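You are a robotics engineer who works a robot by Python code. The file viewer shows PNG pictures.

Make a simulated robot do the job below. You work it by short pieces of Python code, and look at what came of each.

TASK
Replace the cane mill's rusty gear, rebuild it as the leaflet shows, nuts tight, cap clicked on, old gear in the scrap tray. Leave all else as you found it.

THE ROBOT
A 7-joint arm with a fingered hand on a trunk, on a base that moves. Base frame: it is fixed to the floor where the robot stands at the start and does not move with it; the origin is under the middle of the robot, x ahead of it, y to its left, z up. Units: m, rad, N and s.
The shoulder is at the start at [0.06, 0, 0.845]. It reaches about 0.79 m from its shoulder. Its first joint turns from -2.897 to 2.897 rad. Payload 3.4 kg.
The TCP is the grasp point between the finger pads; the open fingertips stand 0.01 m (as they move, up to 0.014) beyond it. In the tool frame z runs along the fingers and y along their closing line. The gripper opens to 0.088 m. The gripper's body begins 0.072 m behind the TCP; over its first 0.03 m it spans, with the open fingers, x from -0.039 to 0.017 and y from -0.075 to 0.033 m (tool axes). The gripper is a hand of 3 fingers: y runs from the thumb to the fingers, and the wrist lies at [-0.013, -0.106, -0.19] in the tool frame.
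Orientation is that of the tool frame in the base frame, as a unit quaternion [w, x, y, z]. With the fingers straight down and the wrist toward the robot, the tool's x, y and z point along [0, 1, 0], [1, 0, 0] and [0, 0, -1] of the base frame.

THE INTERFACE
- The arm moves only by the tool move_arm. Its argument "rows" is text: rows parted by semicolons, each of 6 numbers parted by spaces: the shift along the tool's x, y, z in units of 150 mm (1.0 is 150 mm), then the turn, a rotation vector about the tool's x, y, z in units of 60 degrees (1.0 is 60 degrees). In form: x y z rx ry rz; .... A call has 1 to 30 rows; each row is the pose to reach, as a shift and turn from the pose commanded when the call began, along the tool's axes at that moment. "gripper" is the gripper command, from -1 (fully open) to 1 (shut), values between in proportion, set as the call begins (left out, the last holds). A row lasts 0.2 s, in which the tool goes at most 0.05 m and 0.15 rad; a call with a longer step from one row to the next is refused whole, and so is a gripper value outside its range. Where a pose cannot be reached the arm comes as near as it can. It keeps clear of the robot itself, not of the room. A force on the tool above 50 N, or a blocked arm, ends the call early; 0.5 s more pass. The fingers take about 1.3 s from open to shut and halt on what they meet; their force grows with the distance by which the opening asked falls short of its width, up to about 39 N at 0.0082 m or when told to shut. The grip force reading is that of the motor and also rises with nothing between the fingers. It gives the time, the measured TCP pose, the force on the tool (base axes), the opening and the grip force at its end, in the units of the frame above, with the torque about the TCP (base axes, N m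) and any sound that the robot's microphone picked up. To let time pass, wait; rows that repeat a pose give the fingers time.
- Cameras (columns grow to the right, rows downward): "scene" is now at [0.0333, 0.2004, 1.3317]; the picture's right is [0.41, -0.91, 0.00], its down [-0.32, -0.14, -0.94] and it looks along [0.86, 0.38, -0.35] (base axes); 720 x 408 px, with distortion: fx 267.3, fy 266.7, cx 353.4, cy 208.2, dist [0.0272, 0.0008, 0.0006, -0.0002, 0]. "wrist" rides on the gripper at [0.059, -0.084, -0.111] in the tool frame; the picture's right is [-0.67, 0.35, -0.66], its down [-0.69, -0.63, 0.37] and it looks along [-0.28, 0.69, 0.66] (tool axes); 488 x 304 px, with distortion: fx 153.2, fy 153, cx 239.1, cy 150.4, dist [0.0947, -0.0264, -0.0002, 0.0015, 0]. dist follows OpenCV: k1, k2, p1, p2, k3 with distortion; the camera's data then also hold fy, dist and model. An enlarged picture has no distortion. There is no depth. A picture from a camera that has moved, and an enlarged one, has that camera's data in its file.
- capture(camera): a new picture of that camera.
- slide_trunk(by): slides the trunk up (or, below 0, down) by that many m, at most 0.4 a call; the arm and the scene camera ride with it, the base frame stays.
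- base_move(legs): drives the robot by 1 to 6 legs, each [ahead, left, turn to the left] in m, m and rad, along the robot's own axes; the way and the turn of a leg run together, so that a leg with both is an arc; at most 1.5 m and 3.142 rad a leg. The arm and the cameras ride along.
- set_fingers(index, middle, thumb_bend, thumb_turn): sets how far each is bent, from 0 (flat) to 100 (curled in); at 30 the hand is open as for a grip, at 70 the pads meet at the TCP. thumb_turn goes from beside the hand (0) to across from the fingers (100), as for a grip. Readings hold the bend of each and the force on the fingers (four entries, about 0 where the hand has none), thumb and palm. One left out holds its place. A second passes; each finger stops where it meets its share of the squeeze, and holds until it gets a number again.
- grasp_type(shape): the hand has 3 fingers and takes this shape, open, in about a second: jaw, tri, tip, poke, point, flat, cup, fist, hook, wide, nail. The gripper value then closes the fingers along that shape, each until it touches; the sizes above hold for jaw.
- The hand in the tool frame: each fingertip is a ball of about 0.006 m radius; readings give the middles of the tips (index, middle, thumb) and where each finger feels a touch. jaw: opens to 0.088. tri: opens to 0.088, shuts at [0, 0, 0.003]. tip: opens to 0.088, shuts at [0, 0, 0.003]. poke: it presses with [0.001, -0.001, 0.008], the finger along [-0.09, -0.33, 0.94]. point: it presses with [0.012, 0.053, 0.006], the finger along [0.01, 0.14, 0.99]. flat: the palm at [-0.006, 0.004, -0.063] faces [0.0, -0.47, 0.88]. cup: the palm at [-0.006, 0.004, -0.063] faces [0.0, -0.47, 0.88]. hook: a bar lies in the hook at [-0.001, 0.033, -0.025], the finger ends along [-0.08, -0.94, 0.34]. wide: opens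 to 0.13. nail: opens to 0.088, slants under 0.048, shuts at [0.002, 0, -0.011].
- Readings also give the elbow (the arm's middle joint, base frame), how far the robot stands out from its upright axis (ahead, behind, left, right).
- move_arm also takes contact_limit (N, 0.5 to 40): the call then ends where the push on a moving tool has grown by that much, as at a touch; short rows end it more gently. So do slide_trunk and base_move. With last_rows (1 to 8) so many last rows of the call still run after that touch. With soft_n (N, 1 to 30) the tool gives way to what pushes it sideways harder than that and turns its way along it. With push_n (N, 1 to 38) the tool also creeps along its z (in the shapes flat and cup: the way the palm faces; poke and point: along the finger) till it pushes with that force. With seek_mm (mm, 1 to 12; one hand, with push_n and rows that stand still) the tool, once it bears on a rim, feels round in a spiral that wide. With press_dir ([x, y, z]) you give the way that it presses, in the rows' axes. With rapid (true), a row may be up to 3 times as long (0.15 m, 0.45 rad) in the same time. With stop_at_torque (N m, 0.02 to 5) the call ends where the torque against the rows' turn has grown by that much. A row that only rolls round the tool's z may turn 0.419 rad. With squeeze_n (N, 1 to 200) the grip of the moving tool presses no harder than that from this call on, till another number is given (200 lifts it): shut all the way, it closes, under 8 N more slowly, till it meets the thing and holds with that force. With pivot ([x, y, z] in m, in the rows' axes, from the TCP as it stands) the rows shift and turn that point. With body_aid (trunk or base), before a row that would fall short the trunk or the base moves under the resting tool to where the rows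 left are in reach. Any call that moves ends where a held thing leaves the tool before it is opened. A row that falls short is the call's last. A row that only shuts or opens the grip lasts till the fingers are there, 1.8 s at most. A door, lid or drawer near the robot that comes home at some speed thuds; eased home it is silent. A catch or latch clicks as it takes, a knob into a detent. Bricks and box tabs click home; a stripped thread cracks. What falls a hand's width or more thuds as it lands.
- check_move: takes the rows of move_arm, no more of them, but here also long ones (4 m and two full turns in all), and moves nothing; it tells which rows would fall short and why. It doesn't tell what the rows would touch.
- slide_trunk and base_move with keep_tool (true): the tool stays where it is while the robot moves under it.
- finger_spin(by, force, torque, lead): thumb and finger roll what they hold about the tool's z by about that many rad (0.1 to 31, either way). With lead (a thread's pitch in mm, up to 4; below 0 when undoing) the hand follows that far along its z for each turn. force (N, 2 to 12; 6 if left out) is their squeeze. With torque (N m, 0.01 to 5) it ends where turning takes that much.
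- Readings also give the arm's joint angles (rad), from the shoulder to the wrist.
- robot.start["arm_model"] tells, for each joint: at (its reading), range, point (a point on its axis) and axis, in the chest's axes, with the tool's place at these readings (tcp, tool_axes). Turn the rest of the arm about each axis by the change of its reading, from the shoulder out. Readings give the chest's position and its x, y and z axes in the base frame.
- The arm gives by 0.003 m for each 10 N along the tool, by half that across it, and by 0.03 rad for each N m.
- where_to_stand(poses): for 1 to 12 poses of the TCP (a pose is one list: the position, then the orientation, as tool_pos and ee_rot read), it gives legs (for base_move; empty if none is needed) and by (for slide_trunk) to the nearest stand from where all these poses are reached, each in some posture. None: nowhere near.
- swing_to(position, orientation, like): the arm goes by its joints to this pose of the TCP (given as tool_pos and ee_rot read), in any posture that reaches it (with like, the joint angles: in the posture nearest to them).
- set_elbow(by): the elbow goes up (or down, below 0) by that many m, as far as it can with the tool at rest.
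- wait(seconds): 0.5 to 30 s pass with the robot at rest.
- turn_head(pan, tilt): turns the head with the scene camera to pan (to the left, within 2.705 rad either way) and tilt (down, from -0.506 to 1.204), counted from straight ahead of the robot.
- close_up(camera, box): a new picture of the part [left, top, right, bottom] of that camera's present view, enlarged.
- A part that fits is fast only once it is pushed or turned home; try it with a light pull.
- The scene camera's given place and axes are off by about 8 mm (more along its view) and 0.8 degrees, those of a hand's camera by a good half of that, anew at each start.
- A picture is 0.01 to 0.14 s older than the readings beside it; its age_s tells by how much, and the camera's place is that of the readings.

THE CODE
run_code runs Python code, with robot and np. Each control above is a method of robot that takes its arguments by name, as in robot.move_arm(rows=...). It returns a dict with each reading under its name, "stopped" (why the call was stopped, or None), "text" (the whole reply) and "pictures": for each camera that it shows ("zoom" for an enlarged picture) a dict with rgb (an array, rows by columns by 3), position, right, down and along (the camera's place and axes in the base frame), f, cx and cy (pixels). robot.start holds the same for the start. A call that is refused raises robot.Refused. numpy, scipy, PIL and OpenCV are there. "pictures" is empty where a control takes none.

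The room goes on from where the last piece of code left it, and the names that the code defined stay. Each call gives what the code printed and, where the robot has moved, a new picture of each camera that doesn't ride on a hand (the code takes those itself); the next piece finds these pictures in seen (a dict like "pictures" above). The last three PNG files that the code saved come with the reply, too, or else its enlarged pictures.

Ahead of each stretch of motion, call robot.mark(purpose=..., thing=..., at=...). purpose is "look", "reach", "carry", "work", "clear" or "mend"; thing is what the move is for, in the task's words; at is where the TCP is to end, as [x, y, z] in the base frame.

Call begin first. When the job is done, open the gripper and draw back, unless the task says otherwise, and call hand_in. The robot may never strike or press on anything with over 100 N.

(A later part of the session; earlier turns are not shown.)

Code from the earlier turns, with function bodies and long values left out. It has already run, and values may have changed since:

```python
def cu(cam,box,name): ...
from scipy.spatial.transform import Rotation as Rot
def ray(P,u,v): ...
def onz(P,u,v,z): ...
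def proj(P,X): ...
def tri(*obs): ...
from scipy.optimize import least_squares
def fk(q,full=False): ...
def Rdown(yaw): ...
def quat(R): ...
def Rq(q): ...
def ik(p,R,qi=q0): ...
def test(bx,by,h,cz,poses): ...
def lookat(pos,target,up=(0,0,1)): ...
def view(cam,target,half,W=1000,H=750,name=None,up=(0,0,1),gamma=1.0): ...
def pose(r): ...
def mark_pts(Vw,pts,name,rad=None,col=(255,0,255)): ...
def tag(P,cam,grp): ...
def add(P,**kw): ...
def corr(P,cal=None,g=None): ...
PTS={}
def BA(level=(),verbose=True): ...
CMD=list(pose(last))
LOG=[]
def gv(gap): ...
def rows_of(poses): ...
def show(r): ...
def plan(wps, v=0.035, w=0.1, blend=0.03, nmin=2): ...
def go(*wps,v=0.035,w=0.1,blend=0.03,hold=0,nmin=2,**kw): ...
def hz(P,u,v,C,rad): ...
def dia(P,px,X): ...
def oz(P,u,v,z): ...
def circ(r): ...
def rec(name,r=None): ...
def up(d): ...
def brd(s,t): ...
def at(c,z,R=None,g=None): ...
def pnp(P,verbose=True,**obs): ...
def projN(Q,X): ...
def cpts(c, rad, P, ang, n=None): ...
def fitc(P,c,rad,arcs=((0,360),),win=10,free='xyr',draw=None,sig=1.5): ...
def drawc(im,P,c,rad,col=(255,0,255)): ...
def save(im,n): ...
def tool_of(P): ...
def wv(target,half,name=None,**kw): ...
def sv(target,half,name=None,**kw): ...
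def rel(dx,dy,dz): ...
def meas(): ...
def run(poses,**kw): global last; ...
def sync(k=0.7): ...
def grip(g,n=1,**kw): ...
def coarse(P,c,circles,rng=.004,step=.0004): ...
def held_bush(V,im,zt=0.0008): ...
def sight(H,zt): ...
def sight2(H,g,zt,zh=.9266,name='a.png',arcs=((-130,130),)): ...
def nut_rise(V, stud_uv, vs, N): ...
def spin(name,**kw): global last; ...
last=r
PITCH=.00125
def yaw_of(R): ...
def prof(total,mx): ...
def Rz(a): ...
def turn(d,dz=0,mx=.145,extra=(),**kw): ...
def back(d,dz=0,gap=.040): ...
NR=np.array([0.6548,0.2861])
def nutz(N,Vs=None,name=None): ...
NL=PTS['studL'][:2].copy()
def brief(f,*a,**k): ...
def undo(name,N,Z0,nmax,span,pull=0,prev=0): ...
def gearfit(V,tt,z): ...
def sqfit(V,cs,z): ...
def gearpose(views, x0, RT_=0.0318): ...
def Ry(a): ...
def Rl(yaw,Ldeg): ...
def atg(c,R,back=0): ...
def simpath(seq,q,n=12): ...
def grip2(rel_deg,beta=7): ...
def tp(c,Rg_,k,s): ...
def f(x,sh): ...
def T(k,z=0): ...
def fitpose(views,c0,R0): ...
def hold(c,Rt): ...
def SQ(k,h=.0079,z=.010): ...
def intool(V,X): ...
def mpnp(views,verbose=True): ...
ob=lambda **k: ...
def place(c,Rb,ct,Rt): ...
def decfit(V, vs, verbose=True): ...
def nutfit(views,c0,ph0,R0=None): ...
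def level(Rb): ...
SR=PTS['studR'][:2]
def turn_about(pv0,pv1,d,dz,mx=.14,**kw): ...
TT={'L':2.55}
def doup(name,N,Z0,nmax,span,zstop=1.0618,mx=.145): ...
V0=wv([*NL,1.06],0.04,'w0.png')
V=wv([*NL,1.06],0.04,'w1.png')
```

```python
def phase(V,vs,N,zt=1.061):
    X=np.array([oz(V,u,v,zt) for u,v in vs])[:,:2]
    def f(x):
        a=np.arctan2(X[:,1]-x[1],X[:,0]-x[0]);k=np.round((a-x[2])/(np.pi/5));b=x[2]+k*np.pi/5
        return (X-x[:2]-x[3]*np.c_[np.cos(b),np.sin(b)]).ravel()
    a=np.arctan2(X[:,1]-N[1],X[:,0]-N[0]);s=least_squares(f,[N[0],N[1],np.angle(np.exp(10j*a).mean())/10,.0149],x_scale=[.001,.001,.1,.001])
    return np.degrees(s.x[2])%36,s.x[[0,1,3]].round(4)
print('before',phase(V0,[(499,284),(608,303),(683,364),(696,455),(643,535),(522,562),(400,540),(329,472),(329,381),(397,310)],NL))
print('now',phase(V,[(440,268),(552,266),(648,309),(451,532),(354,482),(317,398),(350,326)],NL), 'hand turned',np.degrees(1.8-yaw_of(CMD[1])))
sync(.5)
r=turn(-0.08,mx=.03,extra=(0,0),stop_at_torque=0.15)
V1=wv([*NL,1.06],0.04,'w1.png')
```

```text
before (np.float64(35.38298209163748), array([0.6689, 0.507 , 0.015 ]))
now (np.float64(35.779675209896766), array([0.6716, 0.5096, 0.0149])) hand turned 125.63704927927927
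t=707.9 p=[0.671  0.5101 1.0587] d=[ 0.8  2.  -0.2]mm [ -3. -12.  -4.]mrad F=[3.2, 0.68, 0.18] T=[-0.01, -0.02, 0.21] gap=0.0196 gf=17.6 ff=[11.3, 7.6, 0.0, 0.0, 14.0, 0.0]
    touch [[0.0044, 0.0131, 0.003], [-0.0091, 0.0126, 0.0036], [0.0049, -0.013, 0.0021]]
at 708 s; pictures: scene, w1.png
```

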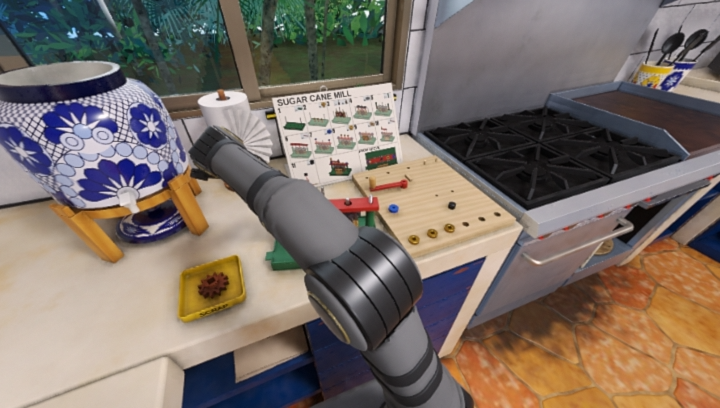

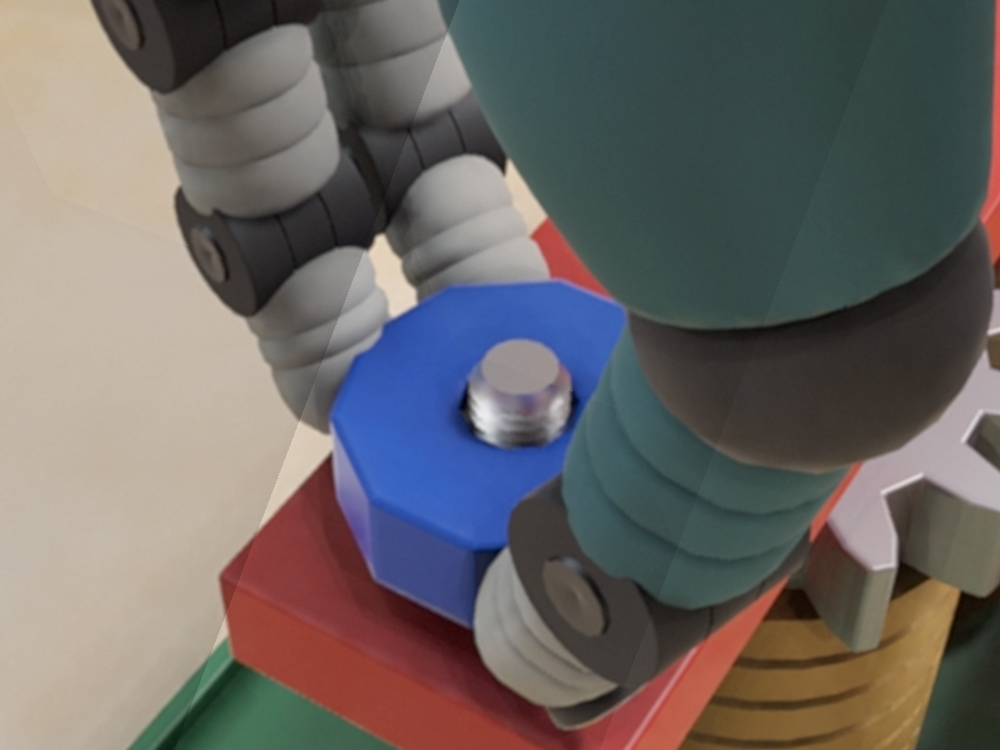

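```python
print('now',phase(V1,[(450,285),(559,279),(471,549),(371,502),(329,416),(364,341)][:5],NL), yaw_of(CMD[1]))
for (p,R),r in LOG:
    if (np.linalg.norm(p[:2]-NR[:2])<.012) and r['time_s']<260:
        print(r['time_s'],p.round(4),round(yaw_of(R),2),r['ft_torque'],r['finger_gap'],r['gripper_force'],(r['stopped'] or '')[:50],[ (k,r[k]) for k in r if 'sound' in k or 'heard' in k])
L=sv([0.88,0.33,1.02],0.06,'s1.png')
```

```text
now (np.float64(32.47704714950788), array([0.6699, 0.5103, 0.015 ])) -0.4727801724137919
104.0 [0.6544 0.2863 1.092 ] -0.07 [0.0, -0.01, -0.01] 0.0378 0.1  []
106.4 [0.6547 0.2863 1.0592] -0.07 [-0.02, 0.0, 0.04] 0.0404 0.0  []
at 708 s; pictures: s1.png
```

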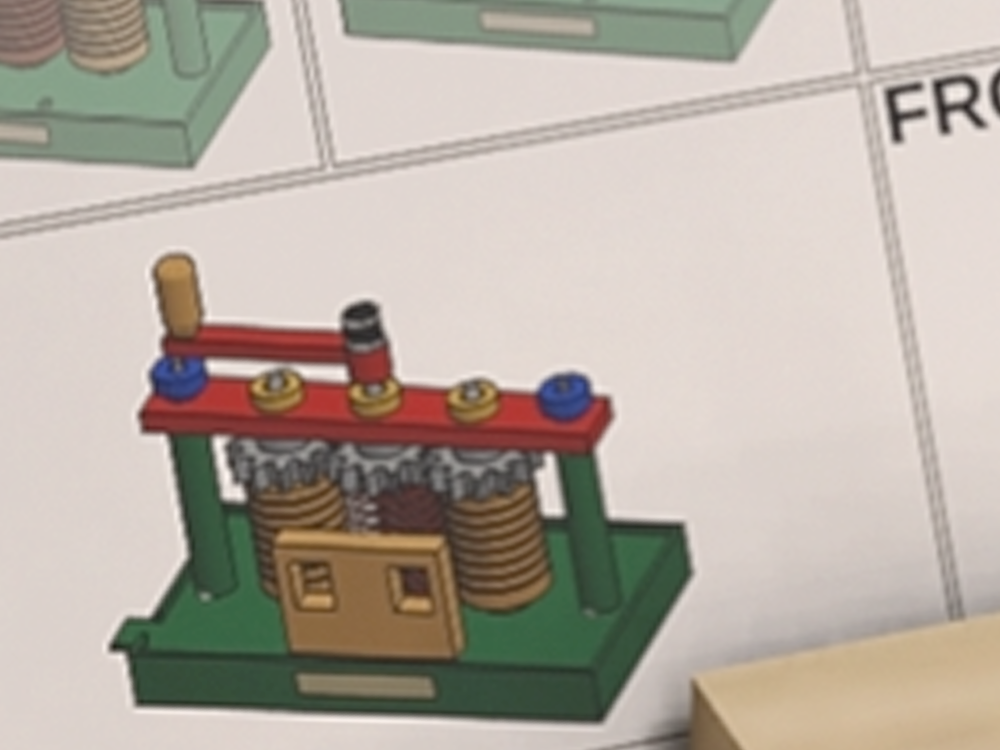

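```python
def edge(V,a,b,z=1.0447):
    A,B=oz(V,*a,z),oz(V,*b,z);return A.round(4),round(np.degrees(np.arctan2(B[1]-A[1],B[0]-A[0])),1)
print(edge(V,(206,540),(317,437)),edge(V,(206,540),(567,749)))
print(edge(V1,(220,579),(331,454)),edge(V1,(220,579),(560,749)))
W=wv([*NL,1.05],0.07,'w1.png')
S=sv([0.64,0.33,1.0],0.1,'s1.png')
Q=corr(S);print({k:np.round(proj(Q,PTS[k])).tolist() for k in('studR','rimFR','rimBR','fpBR','fpFR','shR')})
```

```text
(array([0.6918, 0.5251, 1.0447]), np.float64(-93.9)) (array([0.6918, 0.5251, 1.0447]), np.float64(178.6))
(array([0.6898, 0.5259, 1.0447]), np.float64(-93.1)) (array([0.6898, 0.5259, 1.0447]), np.float64(177.2))
{'studR': [673.0, 51.0], 'rimFR': [810.0, 769.0], 'rimBR': [703.0, 292.0], 'fpBR': [374.0, 492.0], 'fpFR': [380.0, 548.0], 'shR': [394.0, 94.0]}
at 708 s; pictures: w1.png, s1.png
```

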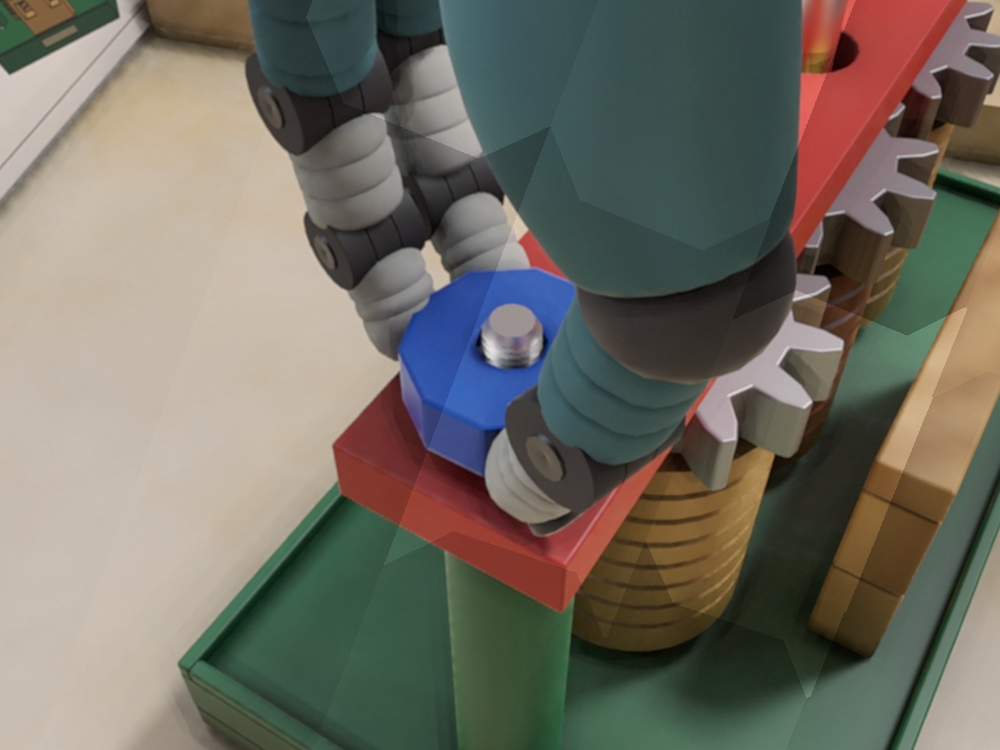

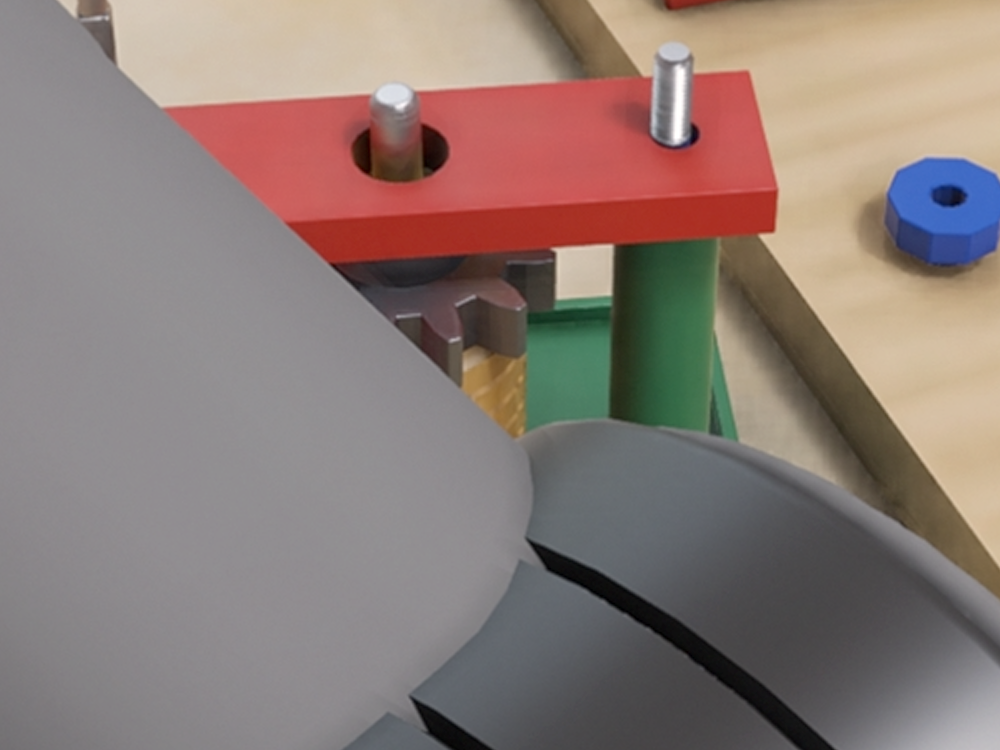

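```python
p1=np.array([0.6703,0.5087,1.0588]);y0=yaw_of(CMD[1])
ps=[(CMD[0].copy(),CMD[1])]+[(p1,CMD[1])]*2+[(p1,Rdown(y0+(0.253-y0)*s)) for s in prof(0.253-y0,.25)]
run(ps,gripper=gv(0.040))
V0=wv([*NL,1.06],0.04,'w0.png')
r=grip(1,2,squeeze_n=25)
r=turn(-0.35,mx=.035,stop_at_torque=0.42)
print(yaw_of(CMD[1]))
V1=wv([*NL,1.06],0.04,'w1.png')
```

```text
t=711.4 p=[0.6708 0.5087 1.0588] d=[ 0.5  0.  -0. ]mm [  1. -10. -14.]mrad F=[0.1, -0.6, -0.3] T=[-0.02, -0.02, -0.01] gap=0.0396 gf=0.1 ff=[0.1, 0.0, 0.1, 0.0, 0.1, 0.0]
t=714.0 p=[0.6708 0.5101 1.0584] d=[ 0.5  1.4 -0.4]mm [ -1. -10. -12.]mrad F=[-0.32, 0.55, 0.14] T=[-0.03, 0.02, -0.04] gap=0.0202 gf=25.0 ff=[12.1, 8.7, 0.0, 0.1, 22.2, 0.0]
    touch [[0.0062, 0.0129, 0.003], [-0.0076, 0.0131, 0.0026], [0.0004, -0.0158, 0.0022]]
t=716.8 p=[0.6707 0.5104 1.0583] d=[ 0.4  1.7 -0.5]mm [ -4. -10.  -4.]mrad F=[-0.9, 3.8, -0.1] T=[0.02, -0.01, 0.2] gap=0.0185 gf=25.1 ff=[17.9, 8.7, 0.1, 0.1, 22.7, 0.0]
    touch [[0.0059, 0.0125, 0.0026], [-0.0073, 0.0141, 0.0039], [-0.0029, -0.014, 0.0018]]
-0.09700000000000009
at 717 s; pictures: scene, w0.png, w1.png
```

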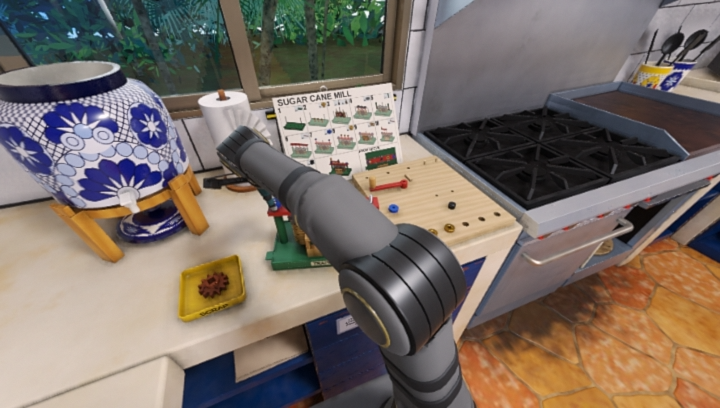

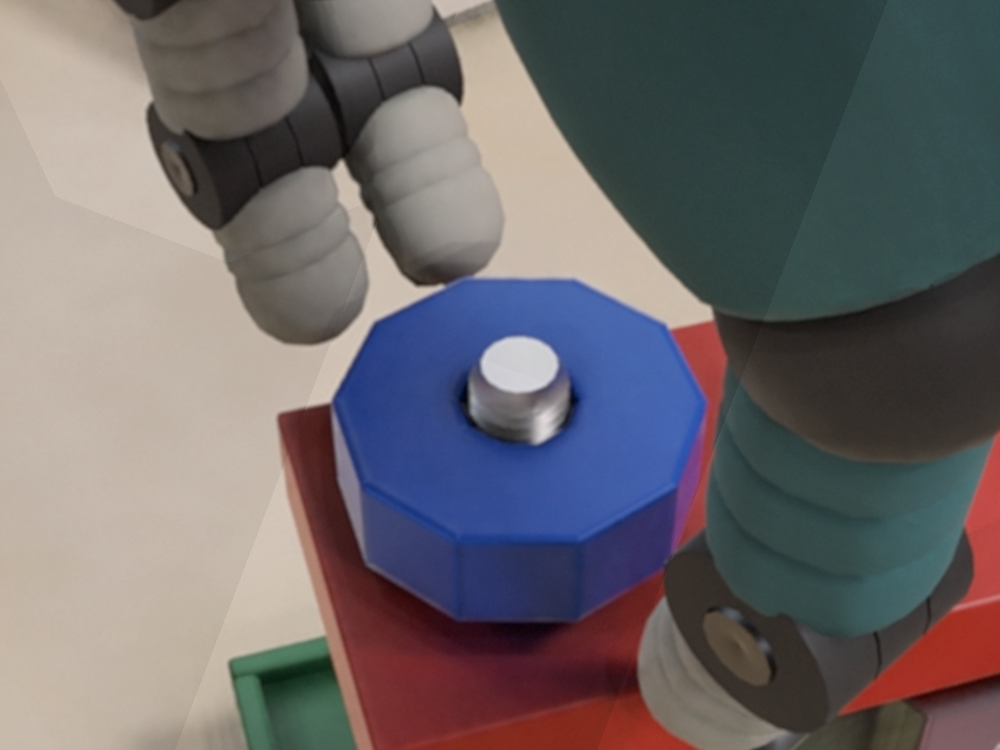

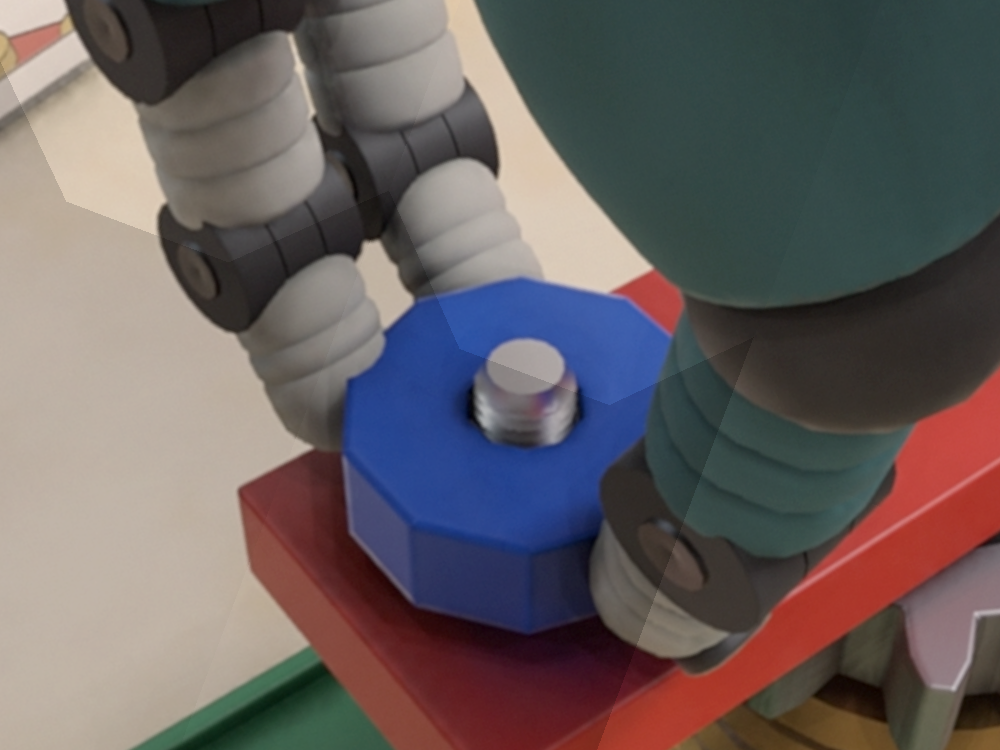

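```python
print(phase(V0,[(468,278),(576,279),(666,324),(706,403),(677,487),(581,540),(460,538),(364,484),(332,404),(374,324)],NL),edge(V0,(277,413),(363,712)))
print(phase(V1,[(522,277),(626,298),(530,552),(413,527),(342,455),(348,379),(417,301)],NL),edge(V1,(238,490),(455,712)))
```

```text
(np.float64(32.988727254621764), array([0.6696, 0.5093, 0.0147])) (array([0.6901, 0.5249, 1.0447]), np.float64(175.8))
(np.float64(33.13991351378598), array([0.669 , 0.5098, 0.0148])) (array([0.6893, 0.5251, 1.0447]), np.float64(179.5))
at 717 s; pictures: none, as the robot has not moved
```

```python
robot.mark(purpose='clear',thing='left blue nut',at=[*CMD[0][:2],1.12])
run([(CMD[0].copy(),CMD[1])]*2,gripper=gv(0.043))
Rn=Rdown(1.047);N1=(0.7403,0.1948)
tg=at(N1,0.975,Rn,(-0.002,0))
robot.mark(purpose='reach',thing='second blue nut',at=[tg[0][0],tg[0][1],0.94])
go(up(0.072),(np.array([0.715,0.33,1.135]),Rdown(0.55)),(tg[0]+[0,0,0.10],Rn),tg,v=0.04,w=0.11,blend=0.04)
V=wv([*N1,0.94],0.04,'w1.png')
S=sv([*NL,1.05],0.05,'s1.png')
```

```text
t=719.2 p=[0.6711 0.5106 1.0581] d=[ 0.8  1.9 -0.7]mm [ -6. -12.   1.]mrad F=[0.15, 0.89, 0.15] T=[-0.02, 0.01, 0.04] gap=0.0427 gf=0.0 ff=[0.1, 0.0, 0.0, 0.0, 0.1, 0.1]
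t=723.7 p=[0.734  0.1945 0.9752] d=[-4.6 -1.3  0.2]mm [  2.  -7. -11.]mrad F=[-0.3, -0.2, -0.1] T=[-0.02, -0.01, 0.0] gap=0.0429 gf=0.0 ff=[0.0, 0.1, 0.0, 0.1, 0.0, 0.0]
at 724 s; pictures: scene, w1.png, s1.png
```

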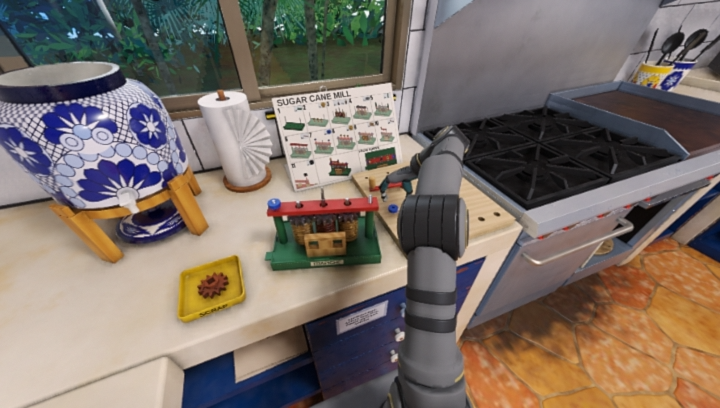

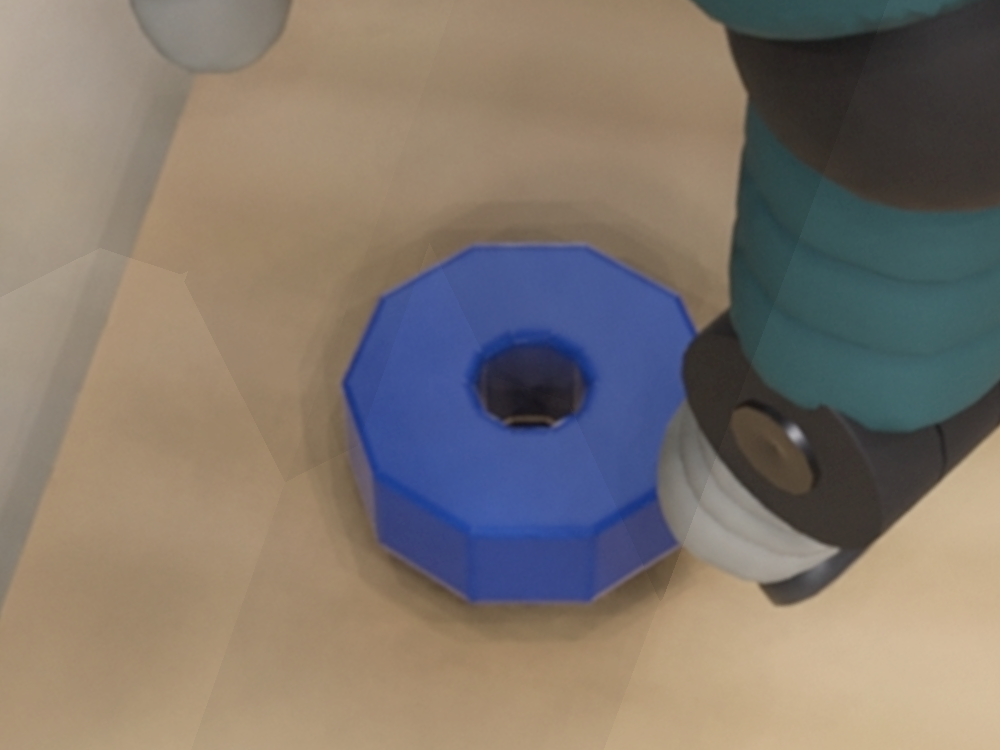

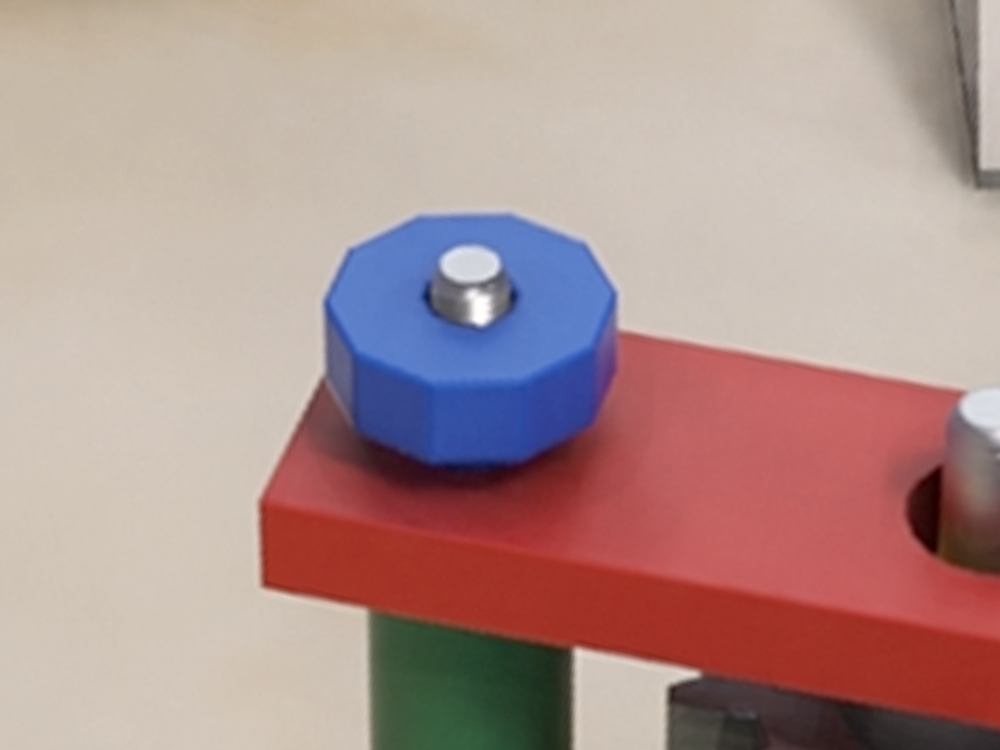

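```python
def syncR(k=0.8):
    pm,Rm=meas();Rr=pose(last)[1]
    e=0.5*Rot.from_matrix(Rm@CMD[1].T).as_rotvec()+0.5*Rot.from_matrix(Rr@CMD[1].T).as_rotvec()
    CMD[0]=CMD[0]+k*(pm-CMD[0]);CMD[1]=Rot.from_rotvec(k*e).as_matrix()@CMD[1];print('sync',(k*e*1000).round(1),CMD[0])
syncR(.9)
ph,cc=phase(V,[(472,245),(586,244),(680,295),(596,530),(470,533),(374,476),(342,383),(380,297)],N1,0.9426);print(ph,cc,tool_of(V)[0])
d=cc[:2]-tool_of(V)[0][:2];print(CMD[0][:2]+d)
c1=0.5*(CMD[0][:2]+d)+0.5*np.array(N1)
tg=at(c1,0.9398,Rn,(-0.002,-0.0003))
go((tg[0]+[0,0,.018],Rn),tg,v=0.012,blend=0.01,contact_limit=4)
V=wv([*N1,0.94],0.04,'w1.png')
```

```text
sync [  1.2  -6.1 -10.8] [0.7345 0.1946 0.9752]
5.833101427980962 [0.7407 0.1942 0.0149] [0.7341 0.1943 0.9754]
[0.741  0.1945]
t=725.7 p=[0.7392 0.1956 0.9385] d=[ 0.1 -0.3 -1.3]mm [ 1. -1. -2.]mrad F=[0.3, -0.6, 0.2] T=[0.03, 0.03, 0.03] gap=0.0429 gf=0.1 ff=[0.0, 0.0, 0.1, 0.0, 0.0, 0.0]
at 726 s; pictures: scene, w1.png
```

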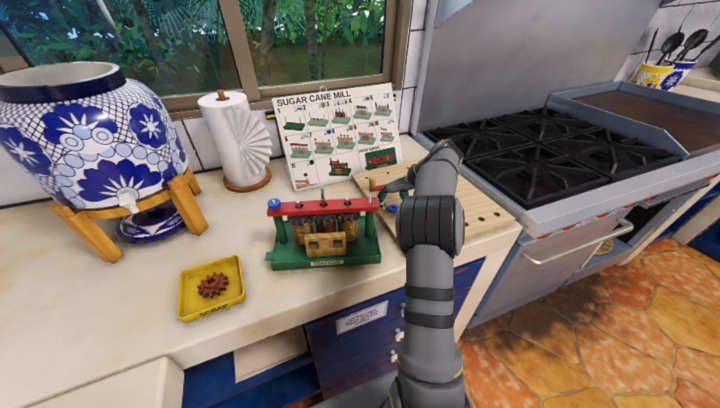

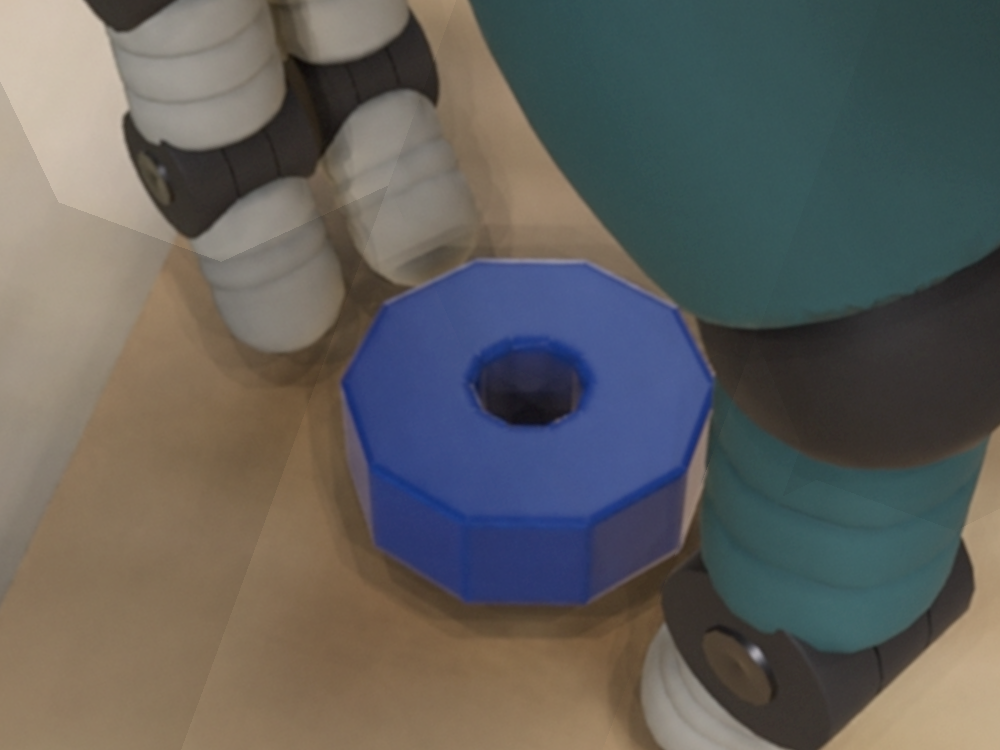

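```python
print(intool(V,oz(V,529,383,0.9426)))
r=grip(1,1,squeeze_n=10)
robot.mark(purpose='carry',thing='second blue nut to the right stud',at=[NR[0],NR[1],1.065])
if r['gripper_force']>5 and 0.018<r['finger_gap']<0.029:
    tg=at(SR,1.086,Rdown(1.7),(-0.0025,-0.0005))
    go(up(0.06),(np.array([0.72,0.22,1.115]),Rdown(1.35)),(tg[0]+[0,0,0.03],tg[1]),tg,v=0.032,w=0.1,blend=0.03)
    V=wv([*NR,1.068],0.045,'w1.png')
    S=sv([*NR,1.068],0.045,'s1.png')
```

```text
[-0.0014 -0.001  -0.0044]
t=727.2 p=[0.7392 0.1956 0.9382] d=[ 0.1 -0.3 -1.6]mm [ 1. -1. -2.]mrad F=[-0.08, 0.14, 0.23] T=[0.01, 0.02, -0.01] gap=0.0228 gf=7.0 ff=[3.5, 3.2, 0.0, 0.1, 6.3, 0.1]
    touch [[0.0042, 0.0103, 0.0032], [-0.0095, 0.0122, 0.0037], [-0.001, -0.016, 0.0018]]
t=730.6 p=[0.6534 0.2865 1.0855] d=[ 0.8  0.2 -0.5]mm [-1.  3.  1.]mrad F=[-0.5, -0.6, 0.3] T=[-0.01, 0.01, -0.02] gap=0.021 gf=6.7 ff=[3.3, 3.6, 0.0, 0.0, 6.7, 0.0]
    touch [[0.0041, 0.0111, 0.0028], [-0.0079, 0.0108, 0.0035], [-0.0006, -0.0166, 0.003]]
at 731 s; pictures: scene, w1.png, s1.png
```

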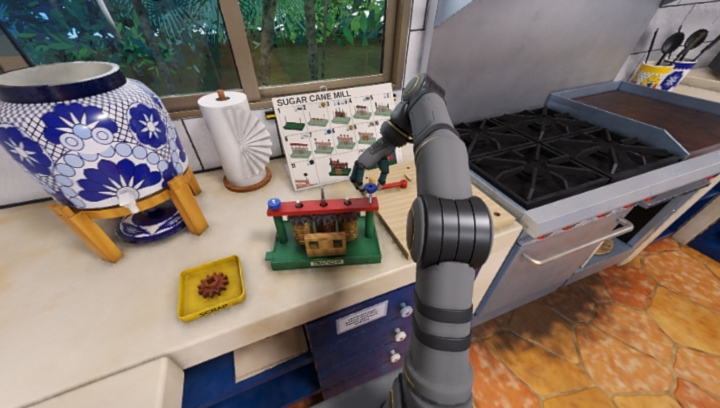

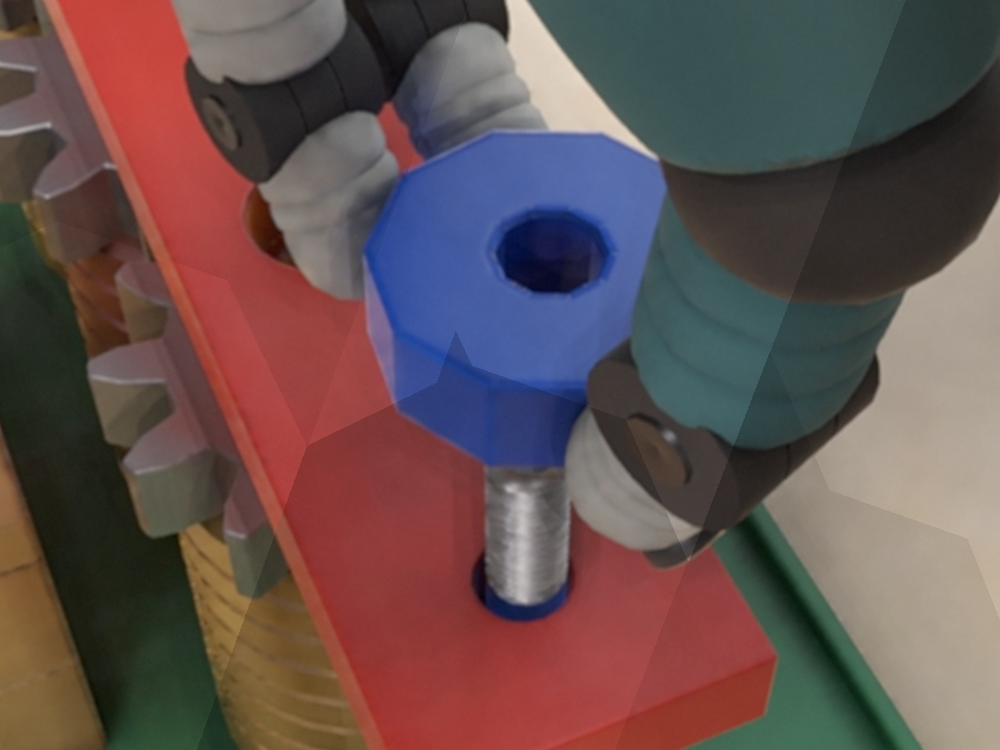

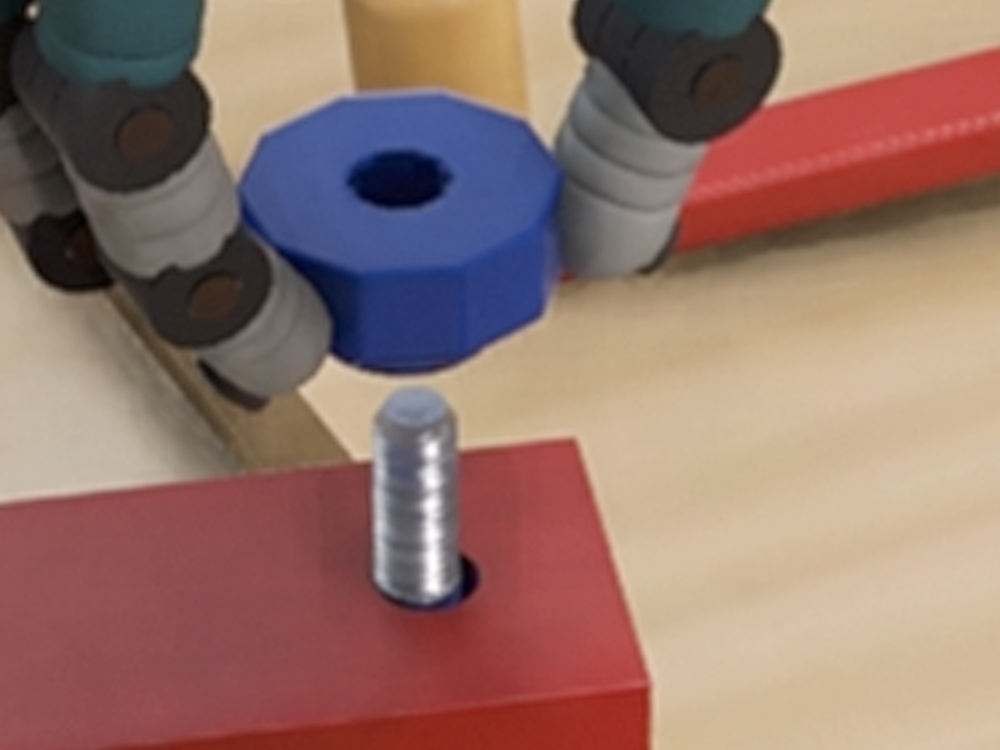

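```python
PTS['brBR']=oz(S,576,437,1.0447);PTS['brFR']=oz(S,650,684,1.0447);PTS['studRb']=np.array([*PTS['studR'][:2],1.0447]);PTS['holeR']=oz(S,428,579,1.0447)
print(PTS['brBR'],PTS['brFR'],PTS['holeR'],oz(S,415,406,1.0648))
mpnp([(V,dict(brBR=(777,657),holeR=(523,580),studRb=(527,572)))])
c,Rb=nutfit([(S,(400,178),[(342,95),(442,89),(526,121),(563,177),(545,232),(462,268),(358,274),(238,192),(261,134)],[(462,358),(358,364),(542,318)]),
             (V,(551,250),[(493,131),(602,133),(401,174),(363,248),(395,332),(490,385)],[(397,408),(491,466)])],[*NR,1.089],np.radians(7))
print('nut bottom',c+Rb@[0,0,-.016],'in tool',intool(V,c),tool_of(V)[0],tool_of(V)[1].T@Rb[:,2])
```

```text
[0.6715 0.2663 1.0447] [0.6341 0.2691 1.0447] [0.6541 0.2852 1.0447] [0.655  0.286  1.0648]
pnp [ 0.3  1.9  1.   3.5 -0.9  0.5] res [-0.4  0.   0.   0.1  0.2 -0.8]
centre [0.6568 0.2866 1.0894] normal [ 0.0271 -0.008   0.9996] yaw 7.87 res [0.4 0.6 0.7 0.5 1.6 1.9 0.5 0.8 1.9 0.9 0.1 0.4 0.7 1.5 0.5 0.7 0.8 0.7 0.5 1.3 1.4 1.3] sd [0.1 0.1 0.1 9.9 8.9 6.2]

nut bottom [0.6564 0.2867 1.0734] in tool [-0.0027 -0.002  -0.0028] [0.6539 0.2882 1.0866] [-0.0244 -0.0088 -0.9997]
at 731 s; pictures: none, as the robot has not moved
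```

```python
Rt=level(Rb)
t1=place(c,Rb,[*SR,1.0845],Rt);t2=place(c,Rb,[*SR,1.0635],Rt)
go(t1,t2,v=0.0035,w=0.03,blend=0.002,contact_limit=2.5)
print(nutz(NR,name='s1.png'))
V=wv([*NR,1.06],0.04,'w1.png')
```

```text
t=733.2 p=[0.6513 0.2858 1.0622] d=[ 0.3  0.  -0. ]mm [4. 3. 0.]mrad F=[-1.4, 3.3, -1.9] T=[0.03, 0.03, 0.0] gap=0.021 gf=8.8 ff=[5.6, 4.9, 0.0, 0.0, 7.1, 0.0]
   STOP stopped in row 10: the force on the tool changed by as much as was asked; the commanded pose now lies on the row's line, as far along as the tool got
    touch [[0.0039, 0.0111, 0.0029], [-0.0096, 0.0115, 0.0043], [-0.0007, -0.015, 0.0022]]
1.0686
at 733 s; pictures: scene, s1.png, w1.png
```

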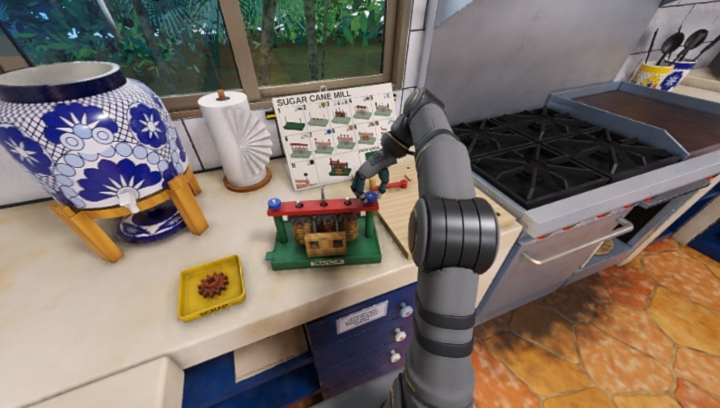

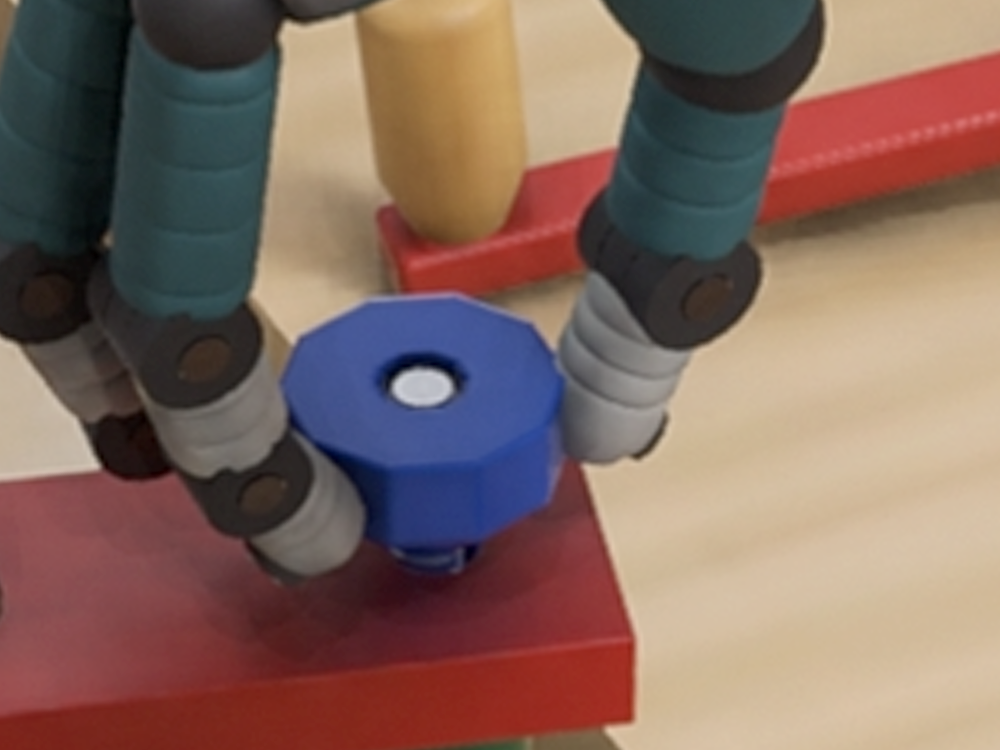

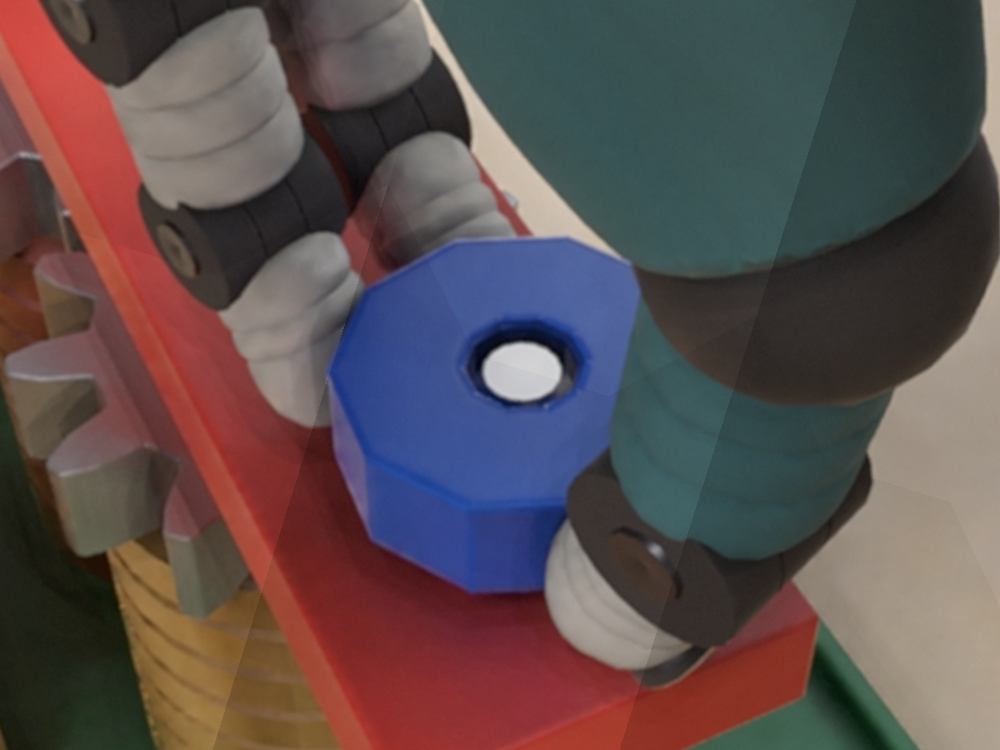

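```python
robot.mark(purpose='work',thing='right blue nut, screw on',at=[NR[0],NR[1],1.059])
pv=(CMD[0]+CMD[1]@[-0.0027,-0.002,-0.003])[:2];print(pv)
r=turn_about(pv,(0.6546,0.2858),-2.95,-0.0006,stop_at_torque=0.3)
TT['R']=2.95
if not r['stopped']:
    V=wv([*NR,1.06],0.04,'w1.png')
    tg=(np.array([0.6546,0.2858,1.0634]),Rdown(-1.25))
    ps=[(CMD[0].copy(),CMD[1])]+plan([tg],0.003,0.04,.01,2)+[(tg[0],Rz(2.95*s)@tg[1]) for s in prof(2.95,.34)]
    run(ps,gripper=gv(0.040))
    print(nutz(NR,name='s1.png'))
```

```text
[0.6538 0.2842]
t=738.4 p=[0.6593 0.2854 1.0624] d=[1.6 0.6 0.8]mm [-6. -4. -3.]mrad F=[1.6, 0.2, -0.3] T=[0.04, -0.01, 0.03] gap=0.0205 gf=6.9 ff=[3.5, 3.1, 0.1, 0.0, 6.1, 0.0]
    touch [[0.0045, 0.0109, 0.0029], [-0.0085, 0.0119, 0.0034], [-0.0015, -0.0158, 0.0029]]
t=742.9 p=[0.6541 0.2839 1.0633] d=[-0.5 -1.9 -0.1]mm [-1.  1. -3.]mrad F=[-0.4, -0.1, -0.3] T=[-0.01, 0.01, 0.02] gap=0.0398 gf=0.0 ff=[0.0, 0.1, 0.1, 0.0, 0.0, 0.0]
1.0661
at 743 s; pictures: scene, w1.png, s1.png
```

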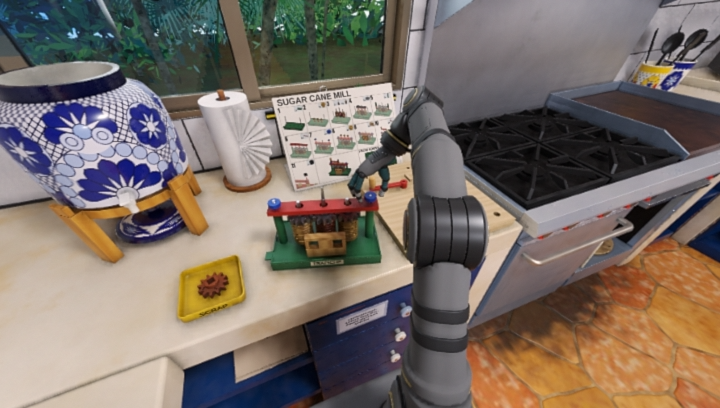

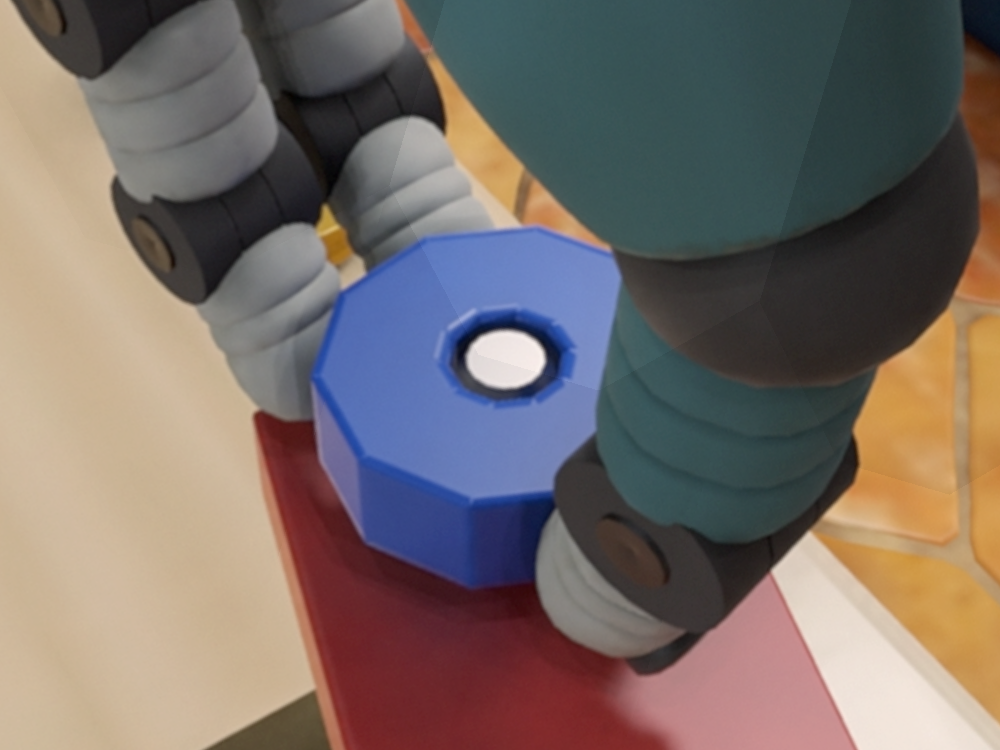

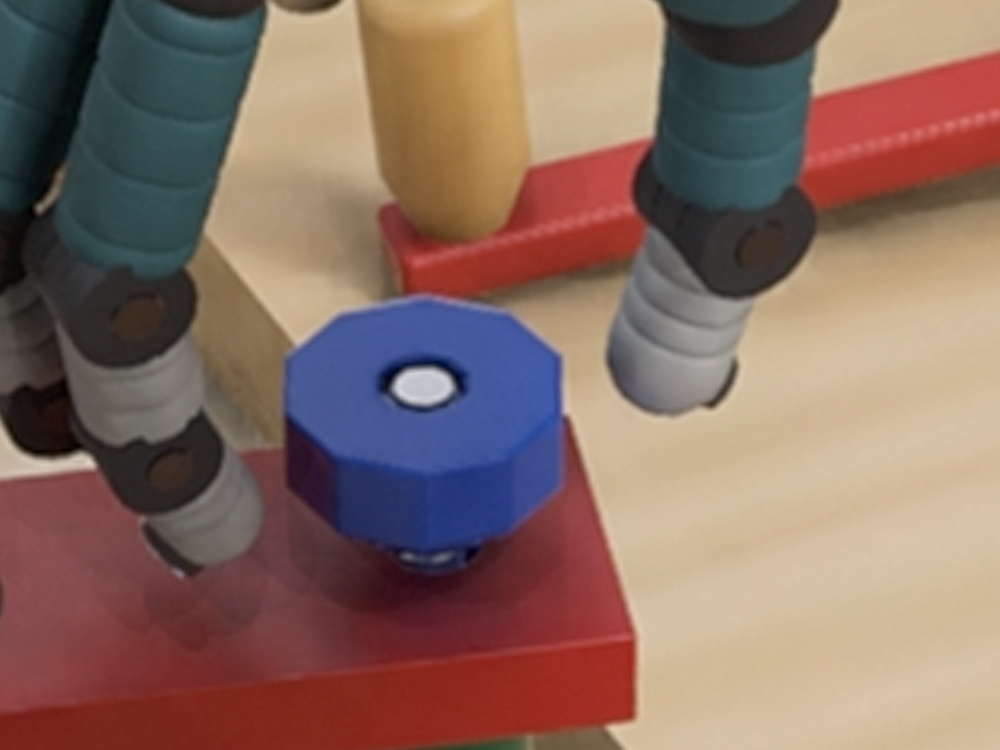

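```python
def doup(name,N,Z0,nmax,span,zstop=1.0618,mx=.145):
    for i in range(nmax):
        r,t2=brief(grip,1,squeeze_n=10)
        if not 0.018<r['finger_gap']<0.029: print('odd grip',t2);return 'odd'
        F0=np.array(r.get('mean force',r['force'])[:2])
        r,t3=brief(turn,-span,dz=-PITCH*span/2/np.pi,mx=mx,stop_at_torque=0.25)
        print(t3.split('\n')[0])
        if r['stopped']:print(t3);return 'stopped'
        TT[name]+=span
        if abs(r['ft_torque'][2])>.12: return 'torque'
        F=np.array(r['force'][:2]);M=Rz(-span)[:2,:2]-np.eye(2);e=0.7*np.linalg.solve(M,-F*.0002)
        p1,R0=CMD[0]+[*e,0],CMD[1]
        r,t1=brief(run,[(CMD[0].copy(),R0)]+[(p1,R0)]*2+[(p1,Rz(span*s)@R0) for s in prof(span,.34)],gripper=gv(.040))
        if r['stopped']:print(t1);return 'stopped back'
        z=nutz(N,name='b.png');ex=Z0-PITCH*TT[name]/2/np.pi
        print('### turns',round(TT[name]/2/np.pi,2),'top',z,'expected',round(ex,4),'axis',p1[:2].round(4))
        if z is None or abs(z-ex)>.0008:return 'deviates'
        if min(z,ex)<zstop:return 'near'
    return 'on'
print(doup('R',NR,1.0667,4,2.95))
```

```text
t=749.5 p=[0.6548 0.2862 1.0639] d=[0.2 0.4 1.1]mm [-0. -3. -3.]mrad F=[-1.5, -1.0, -0.6] T=[-0.02, 0.02, 0.04] gap=0.0216 gf=7.4 ff=[6.3, 1.9, 0.0, 0.0, 7.4, 0.0]
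### turns 0.94 top 1.0665 expected 1.0655 axis [0.6545 0.2857]
deviates
at 754 s; pictures: scene, b.png
```

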